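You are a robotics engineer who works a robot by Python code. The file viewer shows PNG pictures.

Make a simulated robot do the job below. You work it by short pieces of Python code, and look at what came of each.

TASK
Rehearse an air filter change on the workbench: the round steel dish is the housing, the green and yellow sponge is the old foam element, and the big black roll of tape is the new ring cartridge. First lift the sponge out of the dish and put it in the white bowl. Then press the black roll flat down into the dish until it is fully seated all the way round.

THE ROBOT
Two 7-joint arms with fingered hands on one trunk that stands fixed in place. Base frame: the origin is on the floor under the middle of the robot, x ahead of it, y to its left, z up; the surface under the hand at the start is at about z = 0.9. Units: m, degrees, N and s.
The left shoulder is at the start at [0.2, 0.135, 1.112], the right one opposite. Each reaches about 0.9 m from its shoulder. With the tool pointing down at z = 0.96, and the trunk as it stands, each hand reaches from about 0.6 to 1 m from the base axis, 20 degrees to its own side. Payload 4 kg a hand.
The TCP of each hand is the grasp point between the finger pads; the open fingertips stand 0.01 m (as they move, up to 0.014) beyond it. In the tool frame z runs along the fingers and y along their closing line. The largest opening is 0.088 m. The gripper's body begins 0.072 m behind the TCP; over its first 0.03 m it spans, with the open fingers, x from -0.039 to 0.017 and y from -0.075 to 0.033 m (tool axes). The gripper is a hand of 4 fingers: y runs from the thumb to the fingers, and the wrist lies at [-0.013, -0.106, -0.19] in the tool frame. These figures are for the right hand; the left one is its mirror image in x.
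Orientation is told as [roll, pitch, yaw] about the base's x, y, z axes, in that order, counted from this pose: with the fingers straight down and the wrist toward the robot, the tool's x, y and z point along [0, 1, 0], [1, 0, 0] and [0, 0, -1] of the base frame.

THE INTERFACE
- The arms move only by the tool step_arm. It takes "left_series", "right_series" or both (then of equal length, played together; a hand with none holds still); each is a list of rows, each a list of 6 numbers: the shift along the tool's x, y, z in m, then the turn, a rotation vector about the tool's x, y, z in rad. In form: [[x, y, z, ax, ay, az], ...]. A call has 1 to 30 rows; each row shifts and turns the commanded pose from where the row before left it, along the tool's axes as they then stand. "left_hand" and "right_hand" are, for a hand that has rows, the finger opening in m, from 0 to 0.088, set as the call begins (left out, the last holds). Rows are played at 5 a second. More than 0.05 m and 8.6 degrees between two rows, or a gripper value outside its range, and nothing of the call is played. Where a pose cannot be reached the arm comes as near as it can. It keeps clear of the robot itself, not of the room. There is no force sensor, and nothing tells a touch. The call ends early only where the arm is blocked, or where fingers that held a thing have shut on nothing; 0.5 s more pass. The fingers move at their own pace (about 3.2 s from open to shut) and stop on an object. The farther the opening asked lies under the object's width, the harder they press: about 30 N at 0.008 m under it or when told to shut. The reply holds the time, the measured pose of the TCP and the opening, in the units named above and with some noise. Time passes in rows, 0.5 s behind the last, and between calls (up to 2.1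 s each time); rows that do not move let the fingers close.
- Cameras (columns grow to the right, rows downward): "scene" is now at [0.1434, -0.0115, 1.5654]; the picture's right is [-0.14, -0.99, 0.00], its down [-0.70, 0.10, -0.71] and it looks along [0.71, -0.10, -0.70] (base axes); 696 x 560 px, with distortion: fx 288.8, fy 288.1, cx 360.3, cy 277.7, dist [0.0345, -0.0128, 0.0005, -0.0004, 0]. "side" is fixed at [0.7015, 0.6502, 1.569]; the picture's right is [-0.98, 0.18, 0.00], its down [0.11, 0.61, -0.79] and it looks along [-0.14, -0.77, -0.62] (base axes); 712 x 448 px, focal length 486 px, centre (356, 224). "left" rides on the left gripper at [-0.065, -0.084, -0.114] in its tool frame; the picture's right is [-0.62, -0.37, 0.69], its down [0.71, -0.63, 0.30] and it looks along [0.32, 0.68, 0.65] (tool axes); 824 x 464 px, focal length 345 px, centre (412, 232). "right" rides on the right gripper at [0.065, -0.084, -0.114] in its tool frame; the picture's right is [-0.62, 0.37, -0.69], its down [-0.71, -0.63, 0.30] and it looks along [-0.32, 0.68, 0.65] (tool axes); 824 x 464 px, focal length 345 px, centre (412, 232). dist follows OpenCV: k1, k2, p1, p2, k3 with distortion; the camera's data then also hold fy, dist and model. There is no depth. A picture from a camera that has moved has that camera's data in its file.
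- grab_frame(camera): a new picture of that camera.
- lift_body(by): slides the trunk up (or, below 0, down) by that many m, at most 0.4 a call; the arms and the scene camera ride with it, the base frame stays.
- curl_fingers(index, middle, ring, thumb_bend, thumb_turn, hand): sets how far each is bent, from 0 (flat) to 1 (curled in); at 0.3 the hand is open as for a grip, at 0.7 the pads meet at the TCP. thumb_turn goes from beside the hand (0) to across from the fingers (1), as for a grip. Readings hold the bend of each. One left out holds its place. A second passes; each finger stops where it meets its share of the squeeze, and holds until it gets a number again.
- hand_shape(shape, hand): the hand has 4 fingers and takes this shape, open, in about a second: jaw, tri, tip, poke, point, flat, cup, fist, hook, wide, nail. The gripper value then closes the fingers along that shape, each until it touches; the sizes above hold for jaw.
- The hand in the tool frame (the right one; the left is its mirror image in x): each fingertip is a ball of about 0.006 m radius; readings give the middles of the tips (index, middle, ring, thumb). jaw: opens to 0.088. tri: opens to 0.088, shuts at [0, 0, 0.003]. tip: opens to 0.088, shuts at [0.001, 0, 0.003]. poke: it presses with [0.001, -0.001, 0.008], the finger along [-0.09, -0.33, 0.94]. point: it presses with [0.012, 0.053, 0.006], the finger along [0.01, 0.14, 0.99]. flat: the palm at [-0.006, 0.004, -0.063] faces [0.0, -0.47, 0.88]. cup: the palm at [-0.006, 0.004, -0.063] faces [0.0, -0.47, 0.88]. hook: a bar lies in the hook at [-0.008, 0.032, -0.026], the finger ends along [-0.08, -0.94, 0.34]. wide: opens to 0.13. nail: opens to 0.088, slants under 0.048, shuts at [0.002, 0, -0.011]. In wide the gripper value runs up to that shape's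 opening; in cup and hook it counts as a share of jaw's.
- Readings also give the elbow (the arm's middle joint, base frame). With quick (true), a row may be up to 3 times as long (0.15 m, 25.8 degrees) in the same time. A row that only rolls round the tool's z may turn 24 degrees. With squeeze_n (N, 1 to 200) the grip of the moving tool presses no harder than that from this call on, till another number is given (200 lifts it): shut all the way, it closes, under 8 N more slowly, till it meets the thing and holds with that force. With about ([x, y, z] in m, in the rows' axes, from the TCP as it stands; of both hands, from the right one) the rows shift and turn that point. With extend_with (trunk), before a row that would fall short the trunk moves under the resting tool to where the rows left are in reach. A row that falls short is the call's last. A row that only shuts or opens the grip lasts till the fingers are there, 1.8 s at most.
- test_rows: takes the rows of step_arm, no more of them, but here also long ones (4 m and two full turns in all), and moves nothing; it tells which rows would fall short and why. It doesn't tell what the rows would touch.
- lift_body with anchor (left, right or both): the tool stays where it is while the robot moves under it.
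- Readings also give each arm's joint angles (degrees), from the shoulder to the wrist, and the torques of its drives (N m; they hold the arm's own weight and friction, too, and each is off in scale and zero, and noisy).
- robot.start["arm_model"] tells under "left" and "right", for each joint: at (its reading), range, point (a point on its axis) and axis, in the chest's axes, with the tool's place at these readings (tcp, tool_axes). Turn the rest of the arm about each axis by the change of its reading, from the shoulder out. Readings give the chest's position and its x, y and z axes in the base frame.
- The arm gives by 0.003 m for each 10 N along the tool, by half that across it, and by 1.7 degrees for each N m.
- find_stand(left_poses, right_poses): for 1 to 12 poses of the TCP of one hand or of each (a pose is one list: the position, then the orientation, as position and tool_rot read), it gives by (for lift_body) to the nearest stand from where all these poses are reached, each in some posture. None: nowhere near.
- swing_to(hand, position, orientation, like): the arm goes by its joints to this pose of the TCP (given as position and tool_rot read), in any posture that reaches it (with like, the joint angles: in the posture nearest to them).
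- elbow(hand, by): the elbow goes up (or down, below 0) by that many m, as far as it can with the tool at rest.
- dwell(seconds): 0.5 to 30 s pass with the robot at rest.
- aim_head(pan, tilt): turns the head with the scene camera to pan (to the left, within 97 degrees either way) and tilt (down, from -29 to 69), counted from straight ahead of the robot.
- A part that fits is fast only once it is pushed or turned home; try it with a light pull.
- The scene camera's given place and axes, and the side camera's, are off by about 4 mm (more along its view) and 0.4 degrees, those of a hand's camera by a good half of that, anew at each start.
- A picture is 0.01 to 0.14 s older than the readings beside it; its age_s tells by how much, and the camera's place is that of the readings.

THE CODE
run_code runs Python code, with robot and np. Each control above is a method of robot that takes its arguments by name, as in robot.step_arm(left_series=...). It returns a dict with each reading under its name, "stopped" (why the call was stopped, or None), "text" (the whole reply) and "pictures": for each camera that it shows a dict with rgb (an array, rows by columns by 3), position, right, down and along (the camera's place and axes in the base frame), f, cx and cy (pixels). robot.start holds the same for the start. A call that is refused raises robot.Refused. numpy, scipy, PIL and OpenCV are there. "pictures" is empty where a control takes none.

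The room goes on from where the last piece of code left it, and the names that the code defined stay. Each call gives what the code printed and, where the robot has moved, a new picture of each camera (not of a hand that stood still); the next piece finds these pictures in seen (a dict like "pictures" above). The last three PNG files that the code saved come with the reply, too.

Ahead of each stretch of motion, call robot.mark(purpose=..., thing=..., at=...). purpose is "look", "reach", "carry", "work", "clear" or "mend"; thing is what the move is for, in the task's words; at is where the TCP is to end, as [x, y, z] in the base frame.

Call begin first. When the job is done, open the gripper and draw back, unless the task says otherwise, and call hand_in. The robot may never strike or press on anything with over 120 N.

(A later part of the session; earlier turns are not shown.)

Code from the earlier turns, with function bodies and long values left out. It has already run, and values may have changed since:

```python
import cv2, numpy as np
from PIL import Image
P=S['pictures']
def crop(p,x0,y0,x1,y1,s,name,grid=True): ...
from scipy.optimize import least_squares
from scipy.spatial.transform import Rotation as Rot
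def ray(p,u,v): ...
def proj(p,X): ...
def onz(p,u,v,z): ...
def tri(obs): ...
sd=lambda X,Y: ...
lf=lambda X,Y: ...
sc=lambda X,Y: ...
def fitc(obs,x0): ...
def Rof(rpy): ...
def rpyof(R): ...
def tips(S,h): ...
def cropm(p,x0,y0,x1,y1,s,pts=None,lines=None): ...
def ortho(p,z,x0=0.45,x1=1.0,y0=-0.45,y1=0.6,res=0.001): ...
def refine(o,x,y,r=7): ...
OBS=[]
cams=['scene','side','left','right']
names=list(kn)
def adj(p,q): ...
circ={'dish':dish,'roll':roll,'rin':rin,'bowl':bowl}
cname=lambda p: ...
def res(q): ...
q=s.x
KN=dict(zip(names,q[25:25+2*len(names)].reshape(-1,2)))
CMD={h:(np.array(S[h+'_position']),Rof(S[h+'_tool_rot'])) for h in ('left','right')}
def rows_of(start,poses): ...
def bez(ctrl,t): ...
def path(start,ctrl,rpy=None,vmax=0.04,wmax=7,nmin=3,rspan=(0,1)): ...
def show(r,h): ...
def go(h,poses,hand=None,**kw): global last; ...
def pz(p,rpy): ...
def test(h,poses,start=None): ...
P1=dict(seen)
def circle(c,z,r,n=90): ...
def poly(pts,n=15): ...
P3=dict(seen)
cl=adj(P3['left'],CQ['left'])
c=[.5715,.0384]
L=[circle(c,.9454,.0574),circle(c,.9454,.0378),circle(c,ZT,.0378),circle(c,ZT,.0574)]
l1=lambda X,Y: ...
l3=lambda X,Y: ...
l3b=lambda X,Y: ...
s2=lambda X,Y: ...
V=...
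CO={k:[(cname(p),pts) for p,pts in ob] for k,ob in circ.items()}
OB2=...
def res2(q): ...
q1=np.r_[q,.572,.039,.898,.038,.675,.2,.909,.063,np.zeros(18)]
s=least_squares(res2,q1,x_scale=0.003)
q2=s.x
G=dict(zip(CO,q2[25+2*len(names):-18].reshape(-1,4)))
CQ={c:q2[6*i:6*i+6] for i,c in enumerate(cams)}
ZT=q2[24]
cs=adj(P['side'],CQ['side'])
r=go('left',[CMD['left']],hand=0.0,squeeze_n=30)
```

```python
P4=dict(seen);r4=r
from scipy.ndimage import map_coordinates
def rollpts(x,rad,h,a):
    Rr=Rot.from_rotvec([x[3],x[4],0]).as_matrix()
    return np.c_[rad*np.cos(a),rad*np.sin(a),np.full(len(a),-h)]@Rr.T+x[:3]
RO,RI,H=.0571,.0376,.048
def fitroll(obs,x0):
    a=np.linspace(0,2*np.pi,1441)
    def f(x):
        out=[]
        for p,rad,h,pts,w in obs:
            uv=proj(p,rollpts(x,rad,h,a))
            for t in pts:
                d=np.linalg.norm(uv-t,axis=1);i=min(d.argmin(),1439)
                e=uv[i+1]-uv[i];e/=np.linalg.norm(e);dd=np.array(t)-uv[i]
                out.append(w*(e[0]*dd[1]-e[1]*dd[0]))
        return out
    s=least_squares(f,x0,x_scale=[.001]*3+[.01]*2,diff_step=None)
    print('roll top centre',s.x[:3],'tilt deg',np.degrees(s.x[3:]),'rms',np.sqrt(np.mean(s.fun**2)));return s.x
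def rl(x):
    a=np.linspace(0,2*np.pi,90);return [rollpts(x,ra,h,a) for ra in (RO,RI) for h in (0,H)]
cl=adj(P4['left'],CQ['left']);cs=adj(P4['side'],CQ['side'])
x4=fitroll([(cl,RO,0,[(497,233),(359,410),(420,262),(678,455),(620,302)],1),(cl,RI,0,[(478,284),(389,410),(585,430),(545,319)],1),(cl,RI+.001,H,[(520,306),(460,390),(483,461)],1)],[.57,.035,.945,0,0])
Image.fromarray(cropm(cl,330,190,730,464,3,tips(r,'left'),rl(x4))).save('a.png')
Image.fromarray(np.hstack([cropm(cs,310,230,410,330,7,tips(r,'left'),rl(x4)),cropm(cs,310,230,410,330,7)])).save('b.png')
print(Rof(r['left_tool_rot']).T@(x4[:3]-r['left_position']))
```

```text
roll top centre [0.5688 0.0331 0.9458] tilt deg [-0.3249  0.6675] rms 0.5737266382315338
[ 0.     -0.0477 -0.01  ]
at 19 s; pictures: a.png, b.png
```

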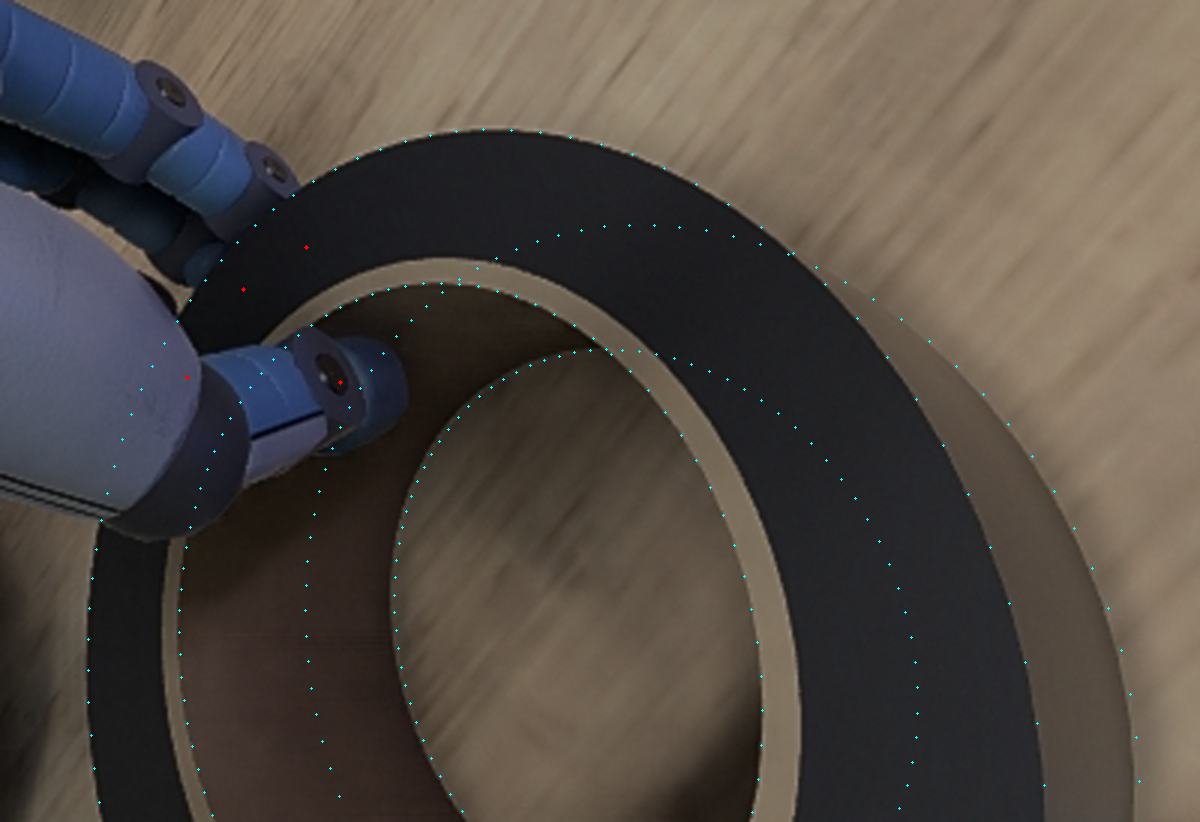

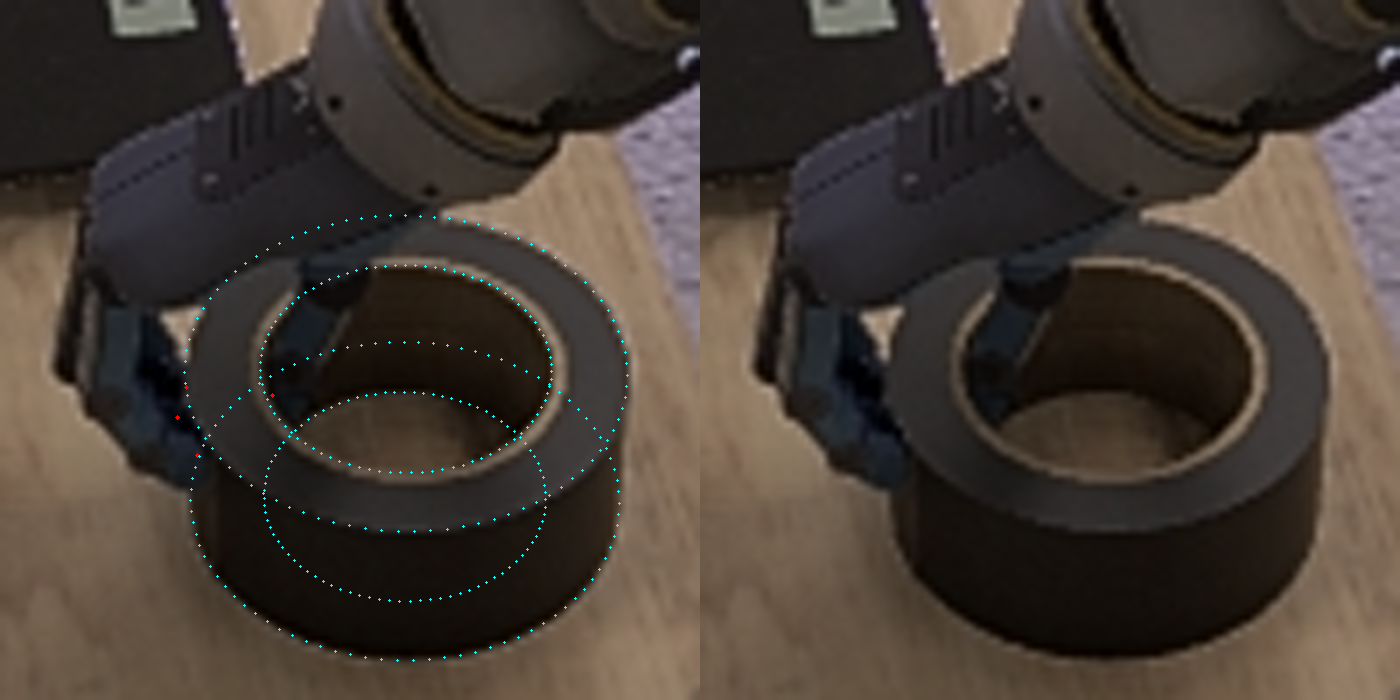

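```python
D=np.array([.6747,.1992,0])
tg=D-Rof([0,0,-10])@np.array([0,-.0477,0]);print(tg)
robot.mark(purpose="carry",thing="black roll of tape",at=[float(tg[0]),float(tg[1]),0.947])
r=go('left',path(CMD['left'],[[.618,.025,0.995],[.63,.045,1.01]],vmax=0.022))
```

```text
[0.7217 0.1909 0.    ]
t 20.6 stopped None
  left position [0.6288, 0.0462, 1.0117]
  left tool_rot [0.0, -0.2, -10.0]
  left opening 0.0075
  left bend [0.66, 0.67, 0.7, 0.63, 1.0]
  left fingertips [[-0.0062, 0.0103, 0.0041], [0.0094, 0.0108, 0.0028], [0.0225, 0.0049, -0.0002], [-0.0011, -0.0137, 0.0025]]
  left joint angles [-1.0, 14.7, 10.1, 132.9, 28.6, -5.3, -29.4]
  left joint torques [-0.29, -11.57, 0.24, -5.12, 0.09, -0.57, 0.07]
  left elbow [0.326, 0.1266, 1.4489]
  chest [0.2012, -0.0004, 1.1121]  cmd [0.63  0.045 1.01 ] [  0.   0. -10.]
at 21 s; pictures: scene, left, side
```

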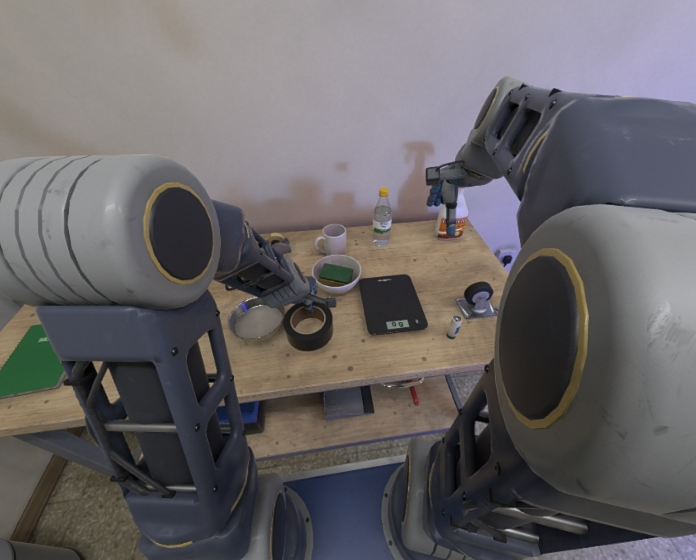

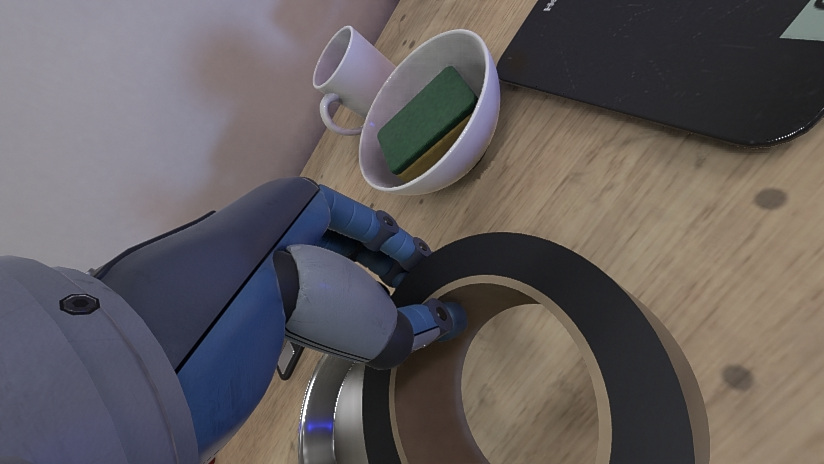

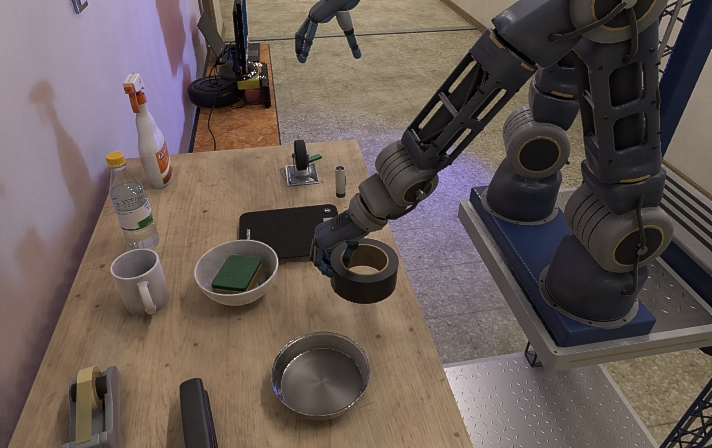

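```python
P5=dict(seen);r5=r
cl=adj(P5['left'],CQ['left']);cs=adj(P5['side'],CQ['side'])
def snap(p,x,rad,h,angs,w=4):
    g=cv2.GaussianBlur(p['rgb'].astype(np.float32).mean(2),(0,0),0.7);out=[]
    for a in np.radians(angs):
        uv=proj(p,rollpts(x,rad,h,np.array([a,a+.01])));e=uv[1]-uv[0];e/=np.linalg.norm(e);n=np.array([-e[1],e[0]])
        if not(6<uv[0,0]<g.shape[1]-6 and 6<uv[0,1]<g.shape[0]-4):continue
        t=np.arange(-w,w+.01,.1);Q=uv[0]+t[:,None]*n
        v=map_coordinates(g,[Q[:,1]-.5,Q[:,0]-.5],order=3);d=np.abs(np.gradient(v));i=d.argmax()
        if 2<i<len(t)-3 and d[i]>0.4: out.append(Q[i])
    return out
x5=fitroll([(cl,RO,0,[(505,232),(362,405),(422,262),(695,455),(628,293)],1),(cl,RI,0,[(484,283),(394,402),(599,432),(556,316)],1),(cl,RI+.001,H,[(528,304),(461,390),(488,461)],1)],[.58,.05,1.02,0,0])
def auto(cl,x,angs=np.arange(-130,130,6),skip=(0,65)):
    A=[a for a in angs if not skip[0]<a<skip[1]]
    for w in (3,2):
        x=fitroll([(cl,RO,0,snap(cl,x,RO,0,A,w),1),(cl,RI,0,snap(cl,x,RI,0,A,w),1),(cl,RI+.001,H,snap(cl,x,RI+.001,H,np.arange(-10,100,8),w),1)],x)
    return x
x5=auto(cl,x5)
x4=auto(adj(P4['left'],CQ['left']),x4)
x3=auto(adj(P3['left'],CQ['left']),np.array([.572,.038,.945,0,0]))
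Image.fromarray(cropm(cl,330,190,730,464,3,tips(r,'left'),rl(x5))).save('a.png')
Image.fromarray(np.hstack([cropm(cs,310,215,410,315,7,tips(r,'left'),rl(x5)),cropm(cs,310,215,410,315,7)])).save('b.png')
print(Rof(r['left_tool_rot']).T@(x5[:3]-r['left_position']))
```

```text
roll top centre [0.5799 0.0513 1.0204] tilt deg [ 1.2244 -1.4591] rms 0.6586967308088006
roll top centre [0.5798 0.0515 1.0205] tilt deg [ 0.7701 -1.653 ] rms 0.29396686707059516
roll top centre [0.5798 0.0515 1.0205] tilt deg [ 0.752  -1.6636] rms 0.2863034038816444
roll top centre [0.5687 0.0332 0.946 ] tilt deg [-0.6084  0.6496] rms 0.36481159365614674
roll top centre [0.5687 0.0332 0.946 ] tilt deg [-0.599   0.6547] rms 0.282521576297163
roll top centre [0.5721 0.0386 0.9457] tilt deg [-0.6189  0.7462] rms 0.24227704515533252
roll top centre [0.5721 0.0386 0.9458] tilt deg [-0.6493  0.7525] rms 0.2397252014093851
[-0.0033 -0.0492 -0.009 ]
at 21 s; pictures: a.png, b.png
```

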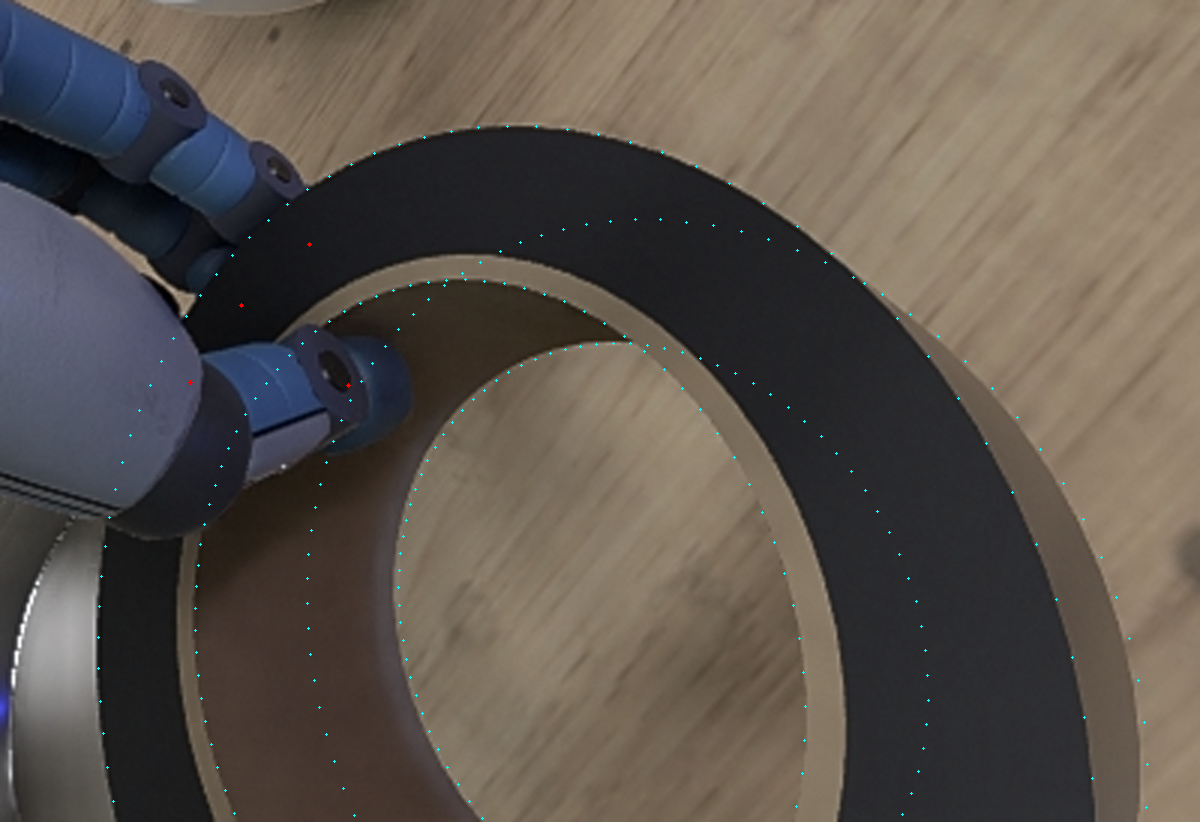

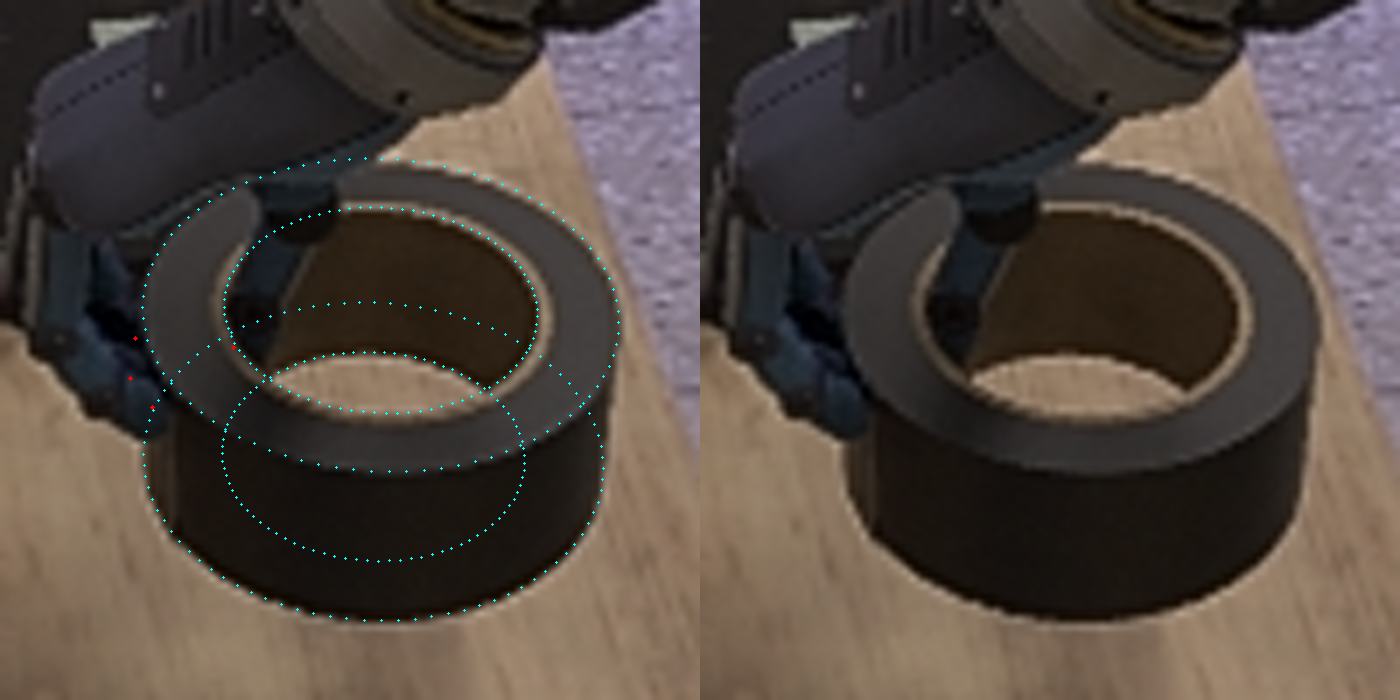

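```python
bias=np.radians([-.6,.7])
def target(r,x,top):
    Rm=Rof(r['left_tool_rot']);pm=np.array(r['left_position'])
    Rc=Rot.from_rotvec(np.r_[-(x[3:]-bias),0]).as_matrix()
    return np.array(top)-Rc@(x[:3]-pm),Rc@Rm
CMD['left']=(np.array(r['left_position']),Rof(r['left_tool_rot']))
pT,RT=target(r,x5,[D[0],D[1],0.998]);print(pT,rpyof(RT))
robot.mark(purpose="carry",thing="black roll of tape",at=[float(pT[0]),float(pT[1]),0.946])
r=go('left',path(CMD['left'],[[.68,.125,1.025],[pT[0],pT[1],1.025],pT],rpyof(RT),vmax=0.03))
```

```text
[0.7233 0.1937 0.9873] [ -1.7425   1.8927 -10.0257]
t 22.9 stopped None
  left position [0.7244, 0.1944, 0.9869]
  left tool_rot [-1.6, 2.0, -10.0]
  left opening 0.0079
  left bend [0.67, 0.67, 0.7, 0.63, 1.0]
  left fingertips [[-0.0049, 0.0088, 0.0036], [0.0094, 0.0108, 0.0028], [0.0229, 0.0057, 0.0005], [-0.0002, -0.0131, 0.0024]]
  left joint angles [31.6, 31.6, 24.6, 111.8, 17.0, 7.2, -39.8]
  left joint torques [0.23, -16.41, 2.43, -5.36, 0.13, -0.44, 0.05]
  left elbow [0.3921, 0.2385, 1.403]
  chest [0.2014, -0.0002, 1.112]  cmd [0.7233 0.1937 0.9873] [ -1.7425   1.8927 -10.0257]
at 23 s; pictures: scene, left, side
```

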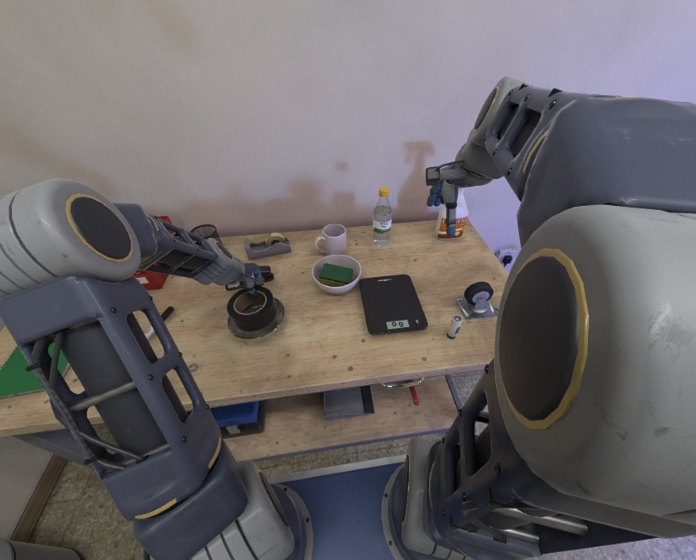

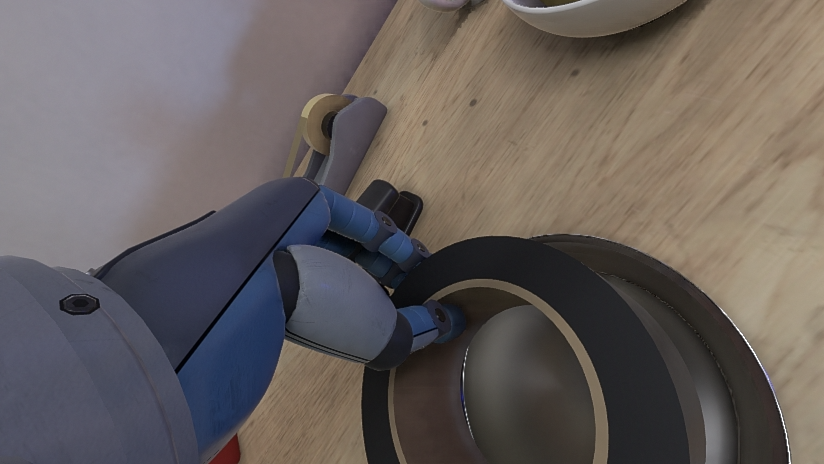

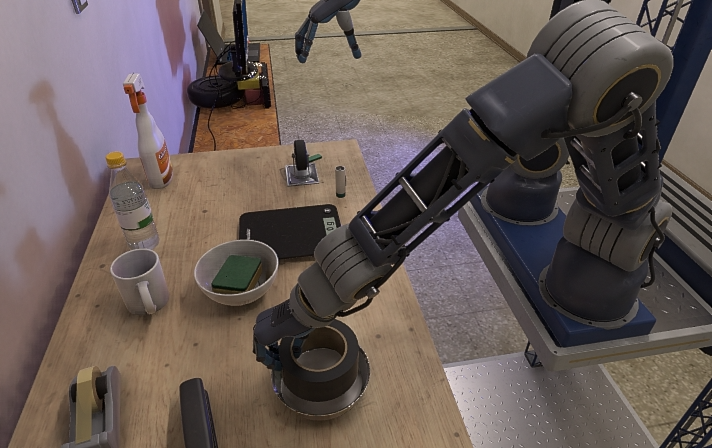

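```python
P6=dict(seen);r6=r
cl=adj(P6['left'],CQ['left']);cs=adj(P6['side'],CQ['side'])
def carry_x(r0,x0,r1):
    dR=Rof(r1['left_tool_rot'])@Rof(r0['left_tool_rot']).T
    n=dR@Rot.from_rotvec([x0[3],x0[4],0]).as_matrix()[:,2]
    return np.r_[np.array(r1['left_position'])+dR@(x0[:3]-r0['left_position']),-n[1],n[0]]
x6=auto(cl,carry_x(r5,x5,r6))
DL=[circle(D,.9375,.0747),circle(D,.908,.0643)]
Image.fromarray(cropm(cl,330,190,730,464,3,None,rl(x6)+DL)).save('a.png')
Image.fromarray(np.hstack([cropm(cs,260,290,380,430,6,None,rl(x6)+DL),cropm(cs,260,290,380,430,6)])).save('b.png')
```

```text
roll top centre [0.6745 0.2003 0.999 ] tilt deg [-1.3942 -0.4275] rms 0.7987733142583636
roll top centre [0.6743 0.2003 0.9991] tilt deg [-1.6204 -0.7798] rms 0.7991404888294271
at 23 s; pictures: a.png, b.png
```

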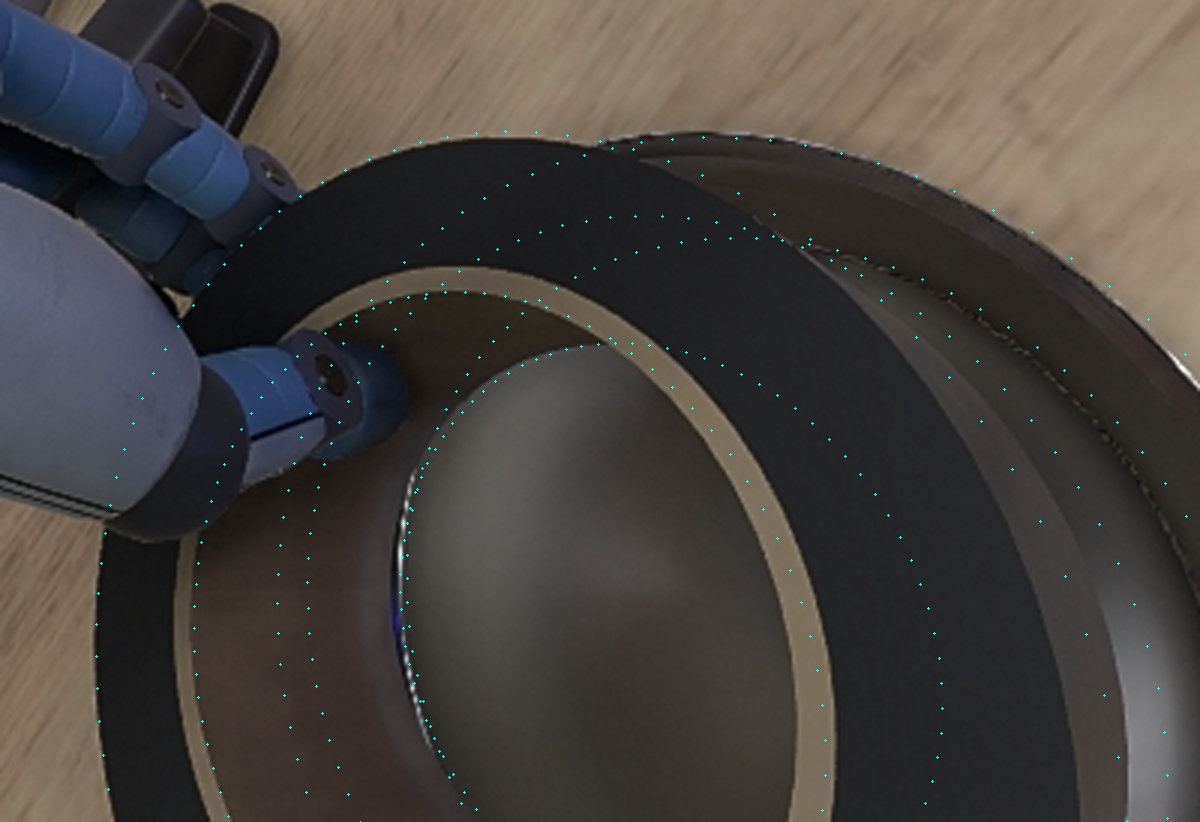

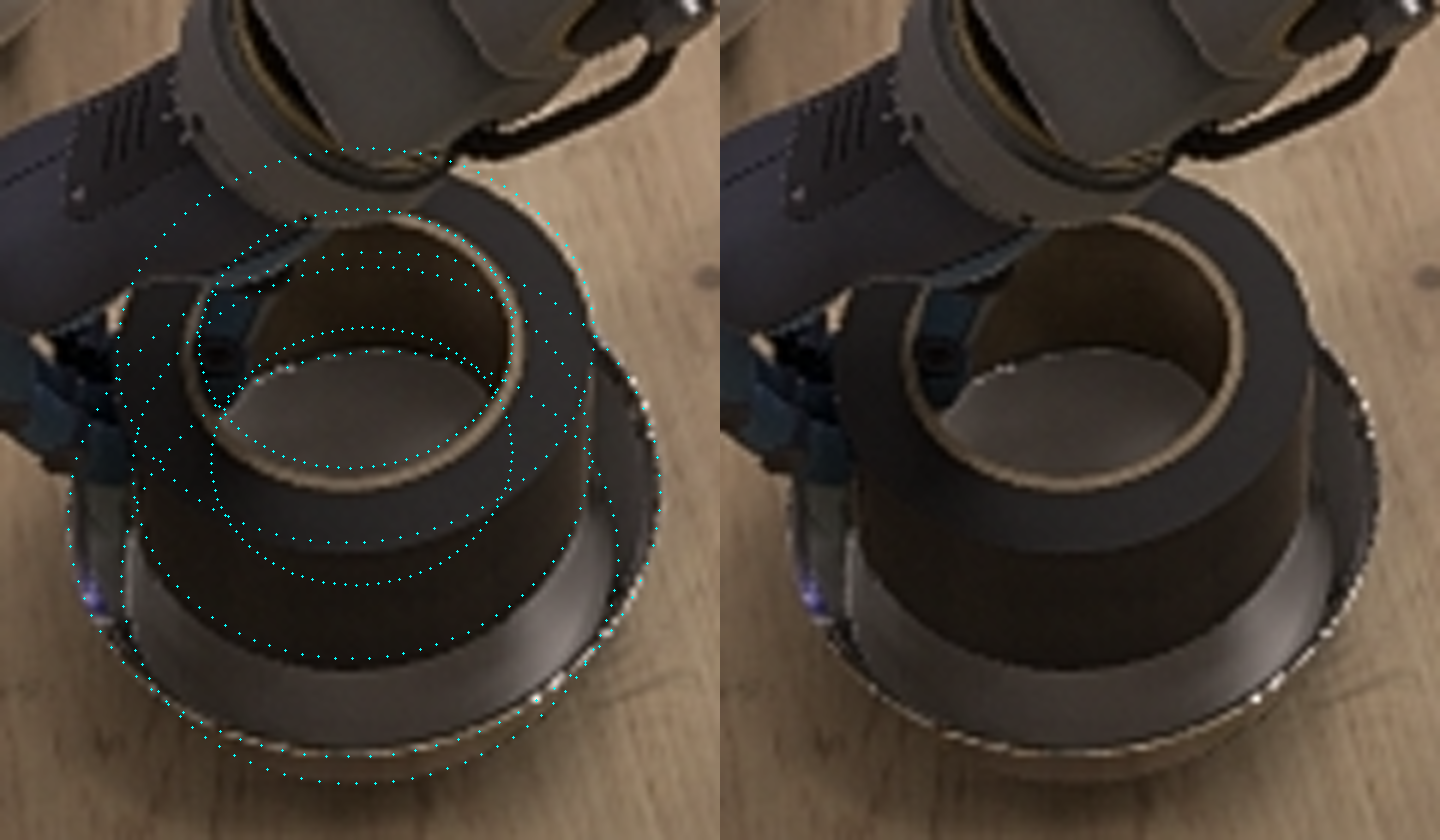

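```python
l6=lambda X,Y:(330+X/3,190+Y/3); s6=lambda X,Y:(260+(X-720)/6,290+Y/6)
ob=[(cl,RO,0,[l6(*a) for a in [(500,138),(95,660),(310,193),(1080,790),(1010,510),(800,248),(110,810)]],1),
(cl,RI,0,[l6(*a) for a in [(460,291),(191,620),(797,730),(690,415),(228,818),(770,570)]],1),
(cl,RI+.001,H,[l6(*a) for a in [(595,345),(470,394),(470,820)]],1),
(cl,RO,H,[l6(*a) for a in [(1128,780),(1095,585),(1030,460)]],1)]
x6=fitroll(ob,x6)
obs=[(cs,RO,0,[s6(*a) for a in [(1070,553),(836,370),(1312,340),(1240,218)]],2),(cs,RI,0,[s6(*a) for a in [(1070,478),(1230,345),(918,350),(1130,228)]],2),(cs,RO,H,[s6(*a) for a in [(1070,669),(900,590),(1260,585)]],2)]
_=fitroll(obs,x6)
x6=fitroll(ob+obs,x6)
Image.fromarray(cropm(cl,330,190,730,464,3,None,rl(x6))).save('a.png')
Image.fromarray(cropm(cs,260,290,380,430,6,None,rl(x6))).save('b.png')
```

```text
roll top centre [0.6771 0.2014 0.9965] tilt deg [-0.0594 -0.0426] rms 0.5898521972580335
roll top centre [0.6748 0.1965 0.9896] tilt deg [-1.2077  0.1525] rms 0.7763174081839054
roll top centre [0.6765 0.2016 0.997 ] tilt deg [-0.5109 -0.4153] rms 1.3445620428552938
at 23 s; pictures: a.png, b.png
```

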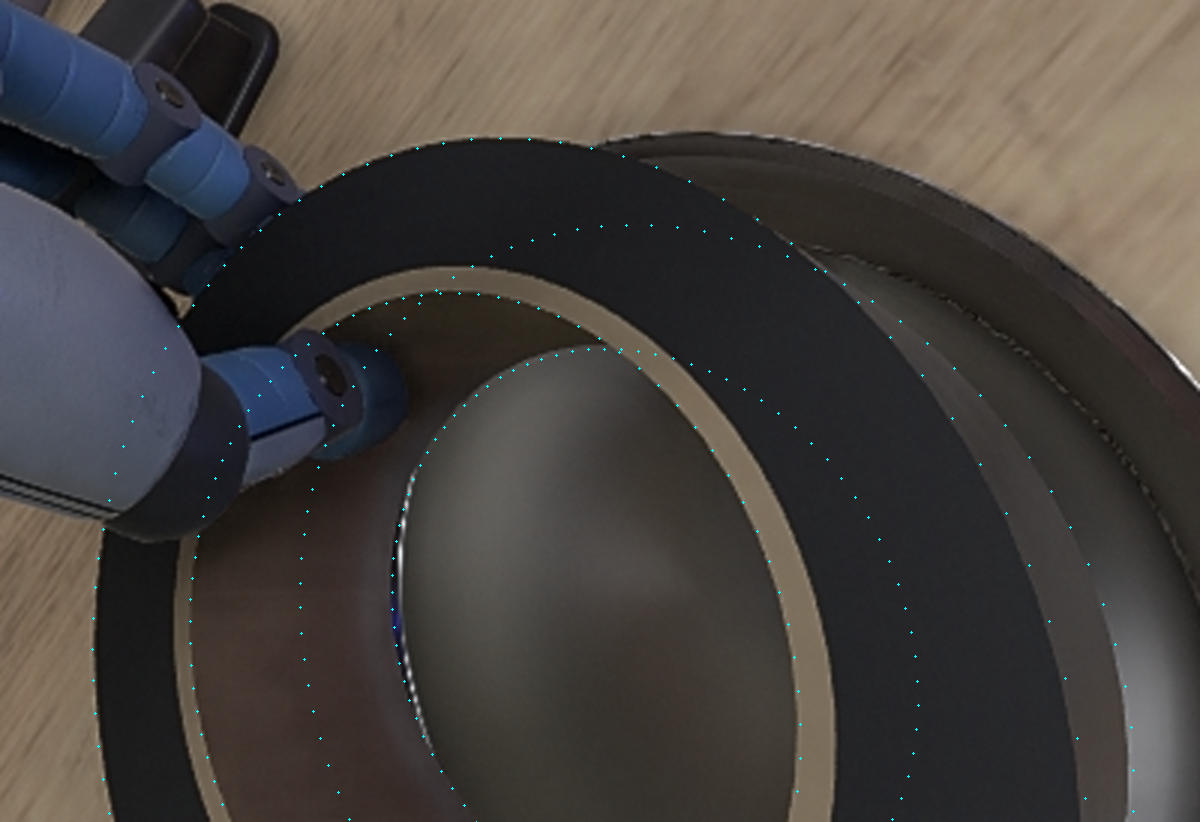

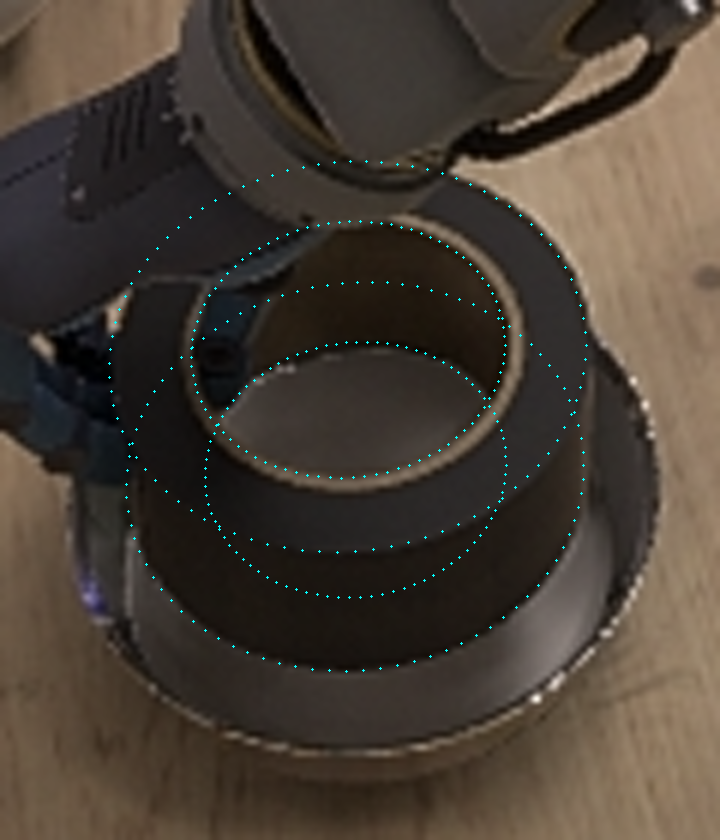

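```python
CMD['left']=(np.array(r['left_position']),Rof(r['left_tool_rot']))
p0=CMD['left'][0];pe=np.array([p0[0]-.0012,p0[1]-.0015,0.9445])
robot.mark(purpose="carry",thing="black roll of tape",at=[float(a) for a in pe])
r=go('left',path(CMD['left'],[[pe[0],pe[1],.975],pe],[-1.8,2.5,-10],vmax=0.011))
```

```text
t 24.4 stopped None
  left position [0.7255, 0.1919, 0.9489]
  left tool_rot [-1.9, 2.1, -10.1]
  left opening 0.0084
  left bend [0.68, 0.68, 0.71, 0.62, 1.0]
  left fingertips [[-0.0049, 0.0088, 0.0036], [0.0098, 0.0088, 0.0021], [0.0235, 0.0047, 0.0001], [-0.0002, -0.0131, 0.0024]]
  left joint angles [32.3, 36.8, 25.8, 112.6, 16.0, 2.0, -40.7]
  left joint torques [-0.51, -10.86, 0.95, -2.46, 0.01, 0.12, 0.02]
  left elbow [0.4133, 0.2511, 1.3763]
  chest [0.2009, -0.0003, 1.1124]  cmd [0.7232 0.1929 0.9445] [ -1.8   2.5 -10. ]
at 24 s; pictures: scene, left, side
```

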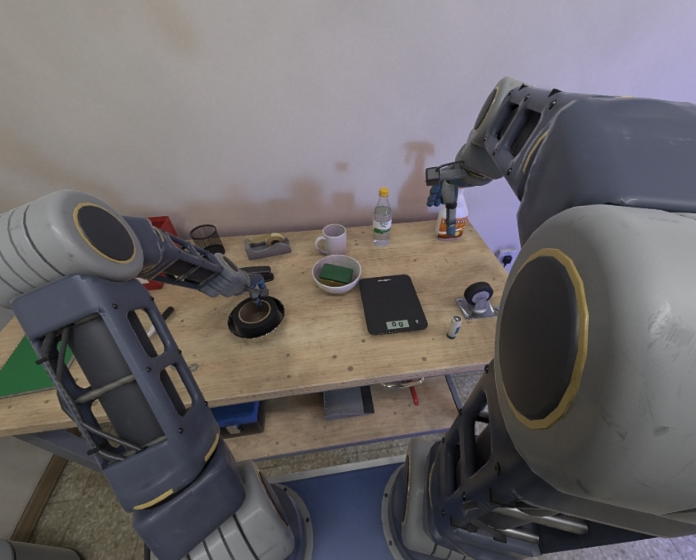

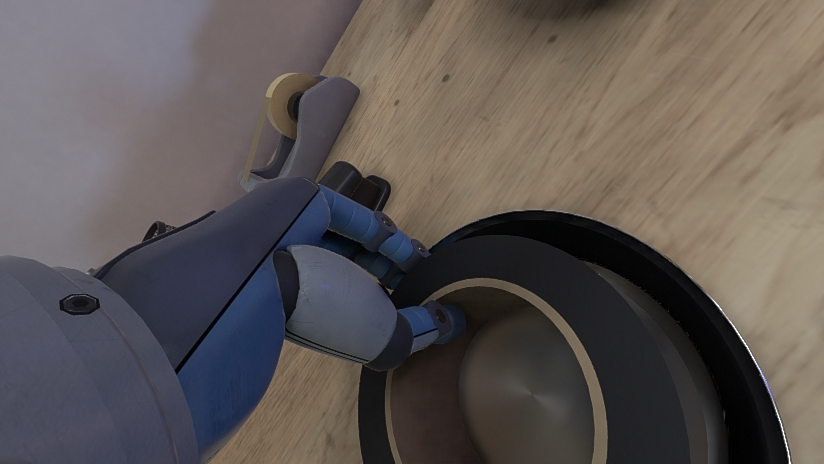

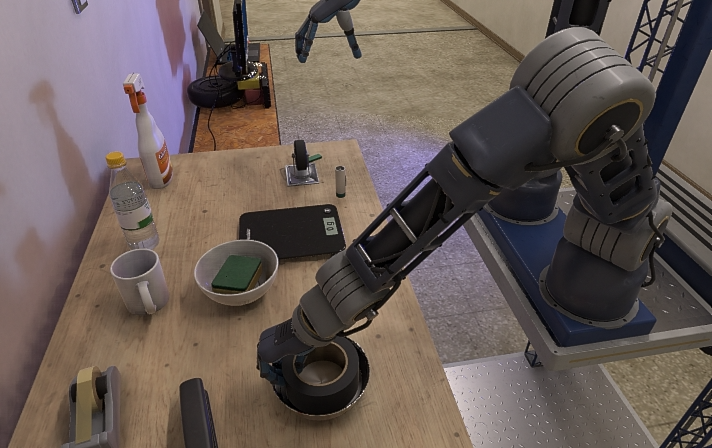

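```python
P7=dict(seen);r7=r
cl=adj(P7['left'],CQ['left']);cs=adj(P7['side'],CQ['side'])
def bright(p,g=0.55):
    q=dict(p);q['rgb']=(255*(p['rgb']/255.)**g).astype(np.uint8);return q
x7=fitroll([(cl,RO,0,[(497,235),(358,410),(690,455),(640,325)],1),(cl,RI,0,[(480,286),(390,400),(595,435),(555,324)],1),(cl,RI+.001,H,[(525,306),(459,390),(484,461)],1)],[.676,.2,.958,0,0])
x7=auto(bright(cl),x7)
Image.fromarray(cropm(bright(cl),330,190,810,464,3)).save('a.png')
Image.fromarray(np.hstack([cropm(bright(cs),250,310,380,430,6,tips(r,'left'),rl(x7)+DL),cropm(bright(cs),250,310,380,430,6)])).save('b.png')
rr=robot.grab_frame(camera='right');print(rr['pictures'].keys())
Image.fromarray(cropm(bright(P7['scene']),215,270,305,350,10)).save('c.png')
print(tips(r,'left'))
print(tri([(cl,(531,395.5)),(cs,(321.7,382))]))
```

```text
roll top centre [0.6754 0.2009 0.9603] tilt deg [-1.1493  0.6002] rms 1.2614772602006714
roll top centre [0.6752 0.2005 0.961 ] tilt deg [-0.8186  1.1713] rms 0.5246785989752141
roll top centre [0.6753 0.2005 0.961 ] tilt deg [-0.858   1.1849] rms 0.4962437705670886
dict_keys(['right'])
[[0.7332 0.1854 0.9451]
 [0.7358 0.1999 0.9462]
 [0.7342 0.2142 0.9478]
 [0.7125 0.1939 0.947 ]]
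(array([0.6753, 0.201 , 0.9114]), [array([0.6, 1. ]), array([-0.3, -0. ])])
at 24 s; pictures: a.png, b.png, c.png
```

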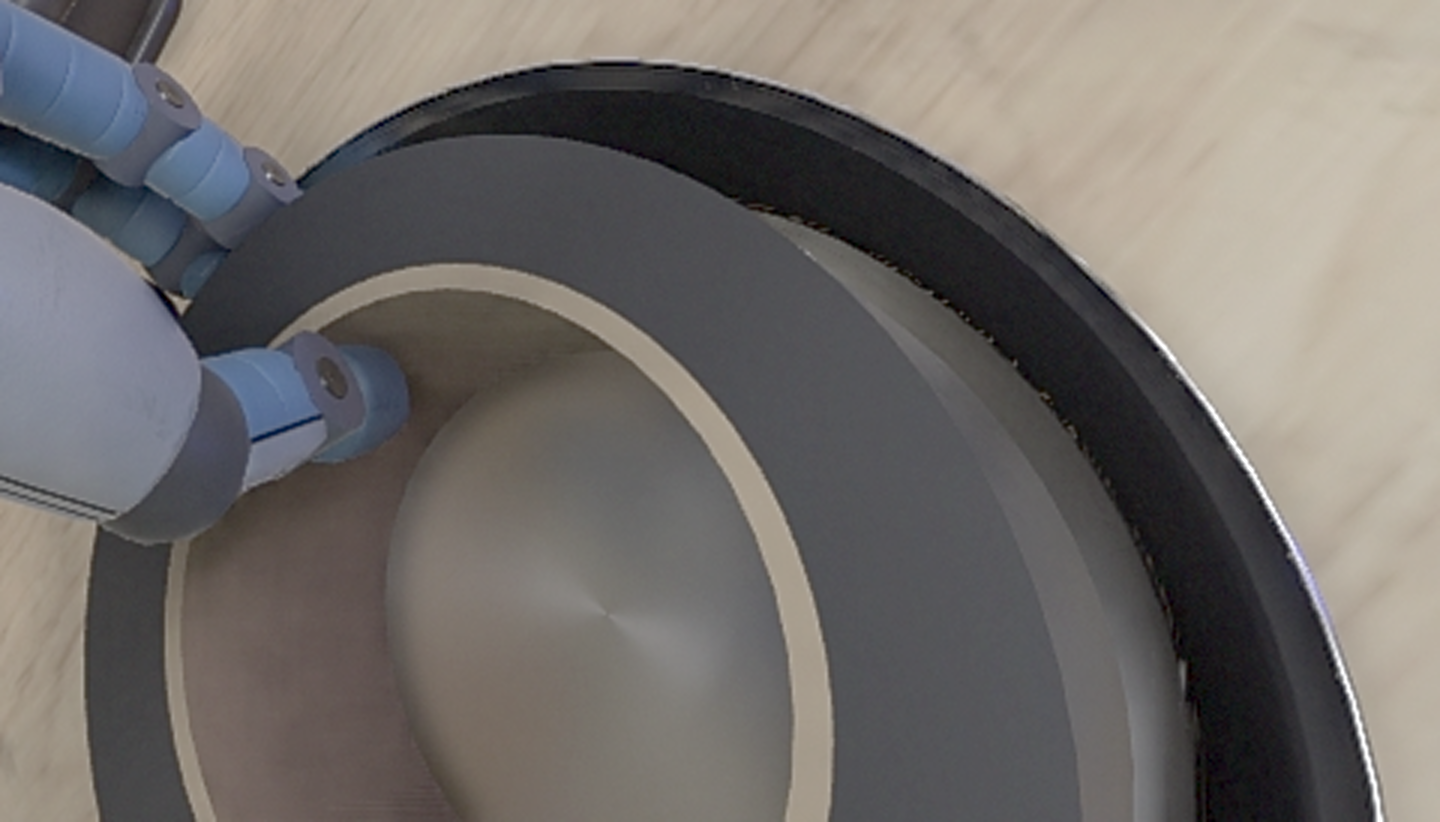

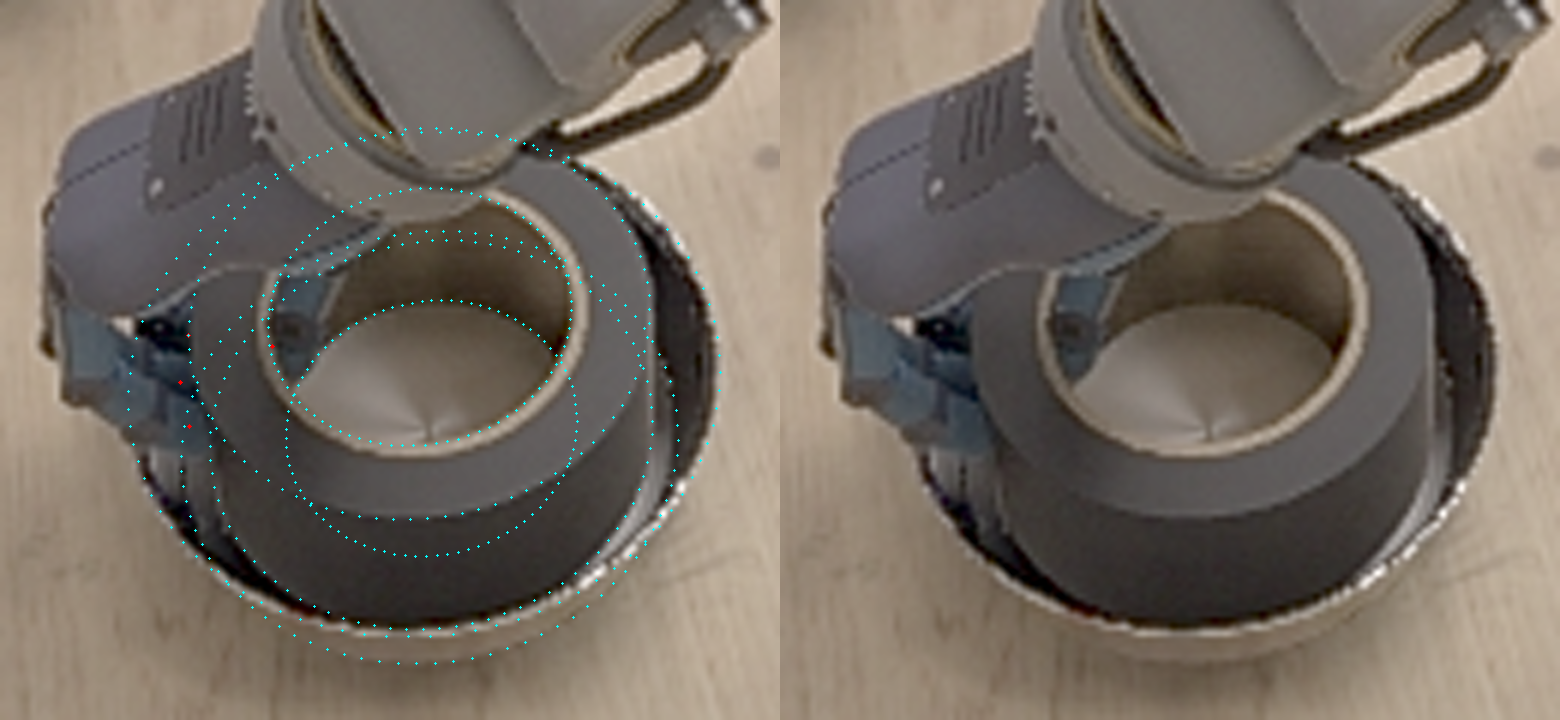

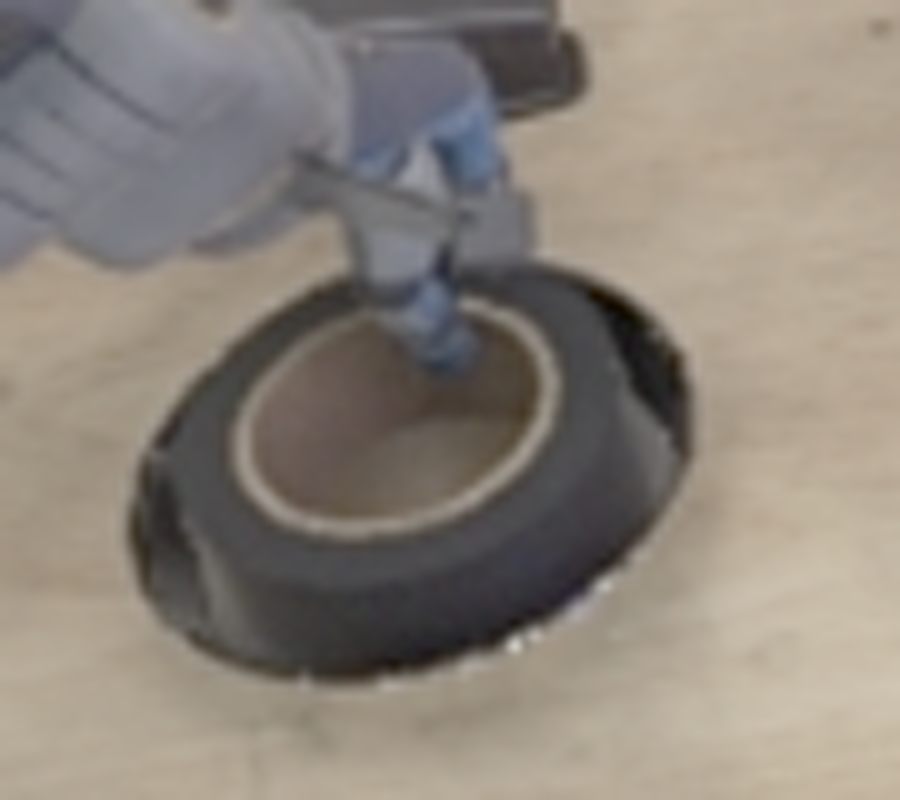

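```python
c4=adj(P4['left'],CQ['left'])
Image.fromarray(np.hstack([cropm(bright(c4),220,330,370,464,5,None,[circle(D,.9375,.0747),circle(D,.911,.0635),circle(D,.897,.05)]),cropm(bright(c4),220,330,370,464,5)])).save('a.png')
Image.fromarray(cropm(bright(cl),330,190,810,464,3,None,rl(x7)+[circle([.6753,.2005],.9114,.063)])).save('b.png')
```

```text
at 24 s; pictures: a.png, b.png
```

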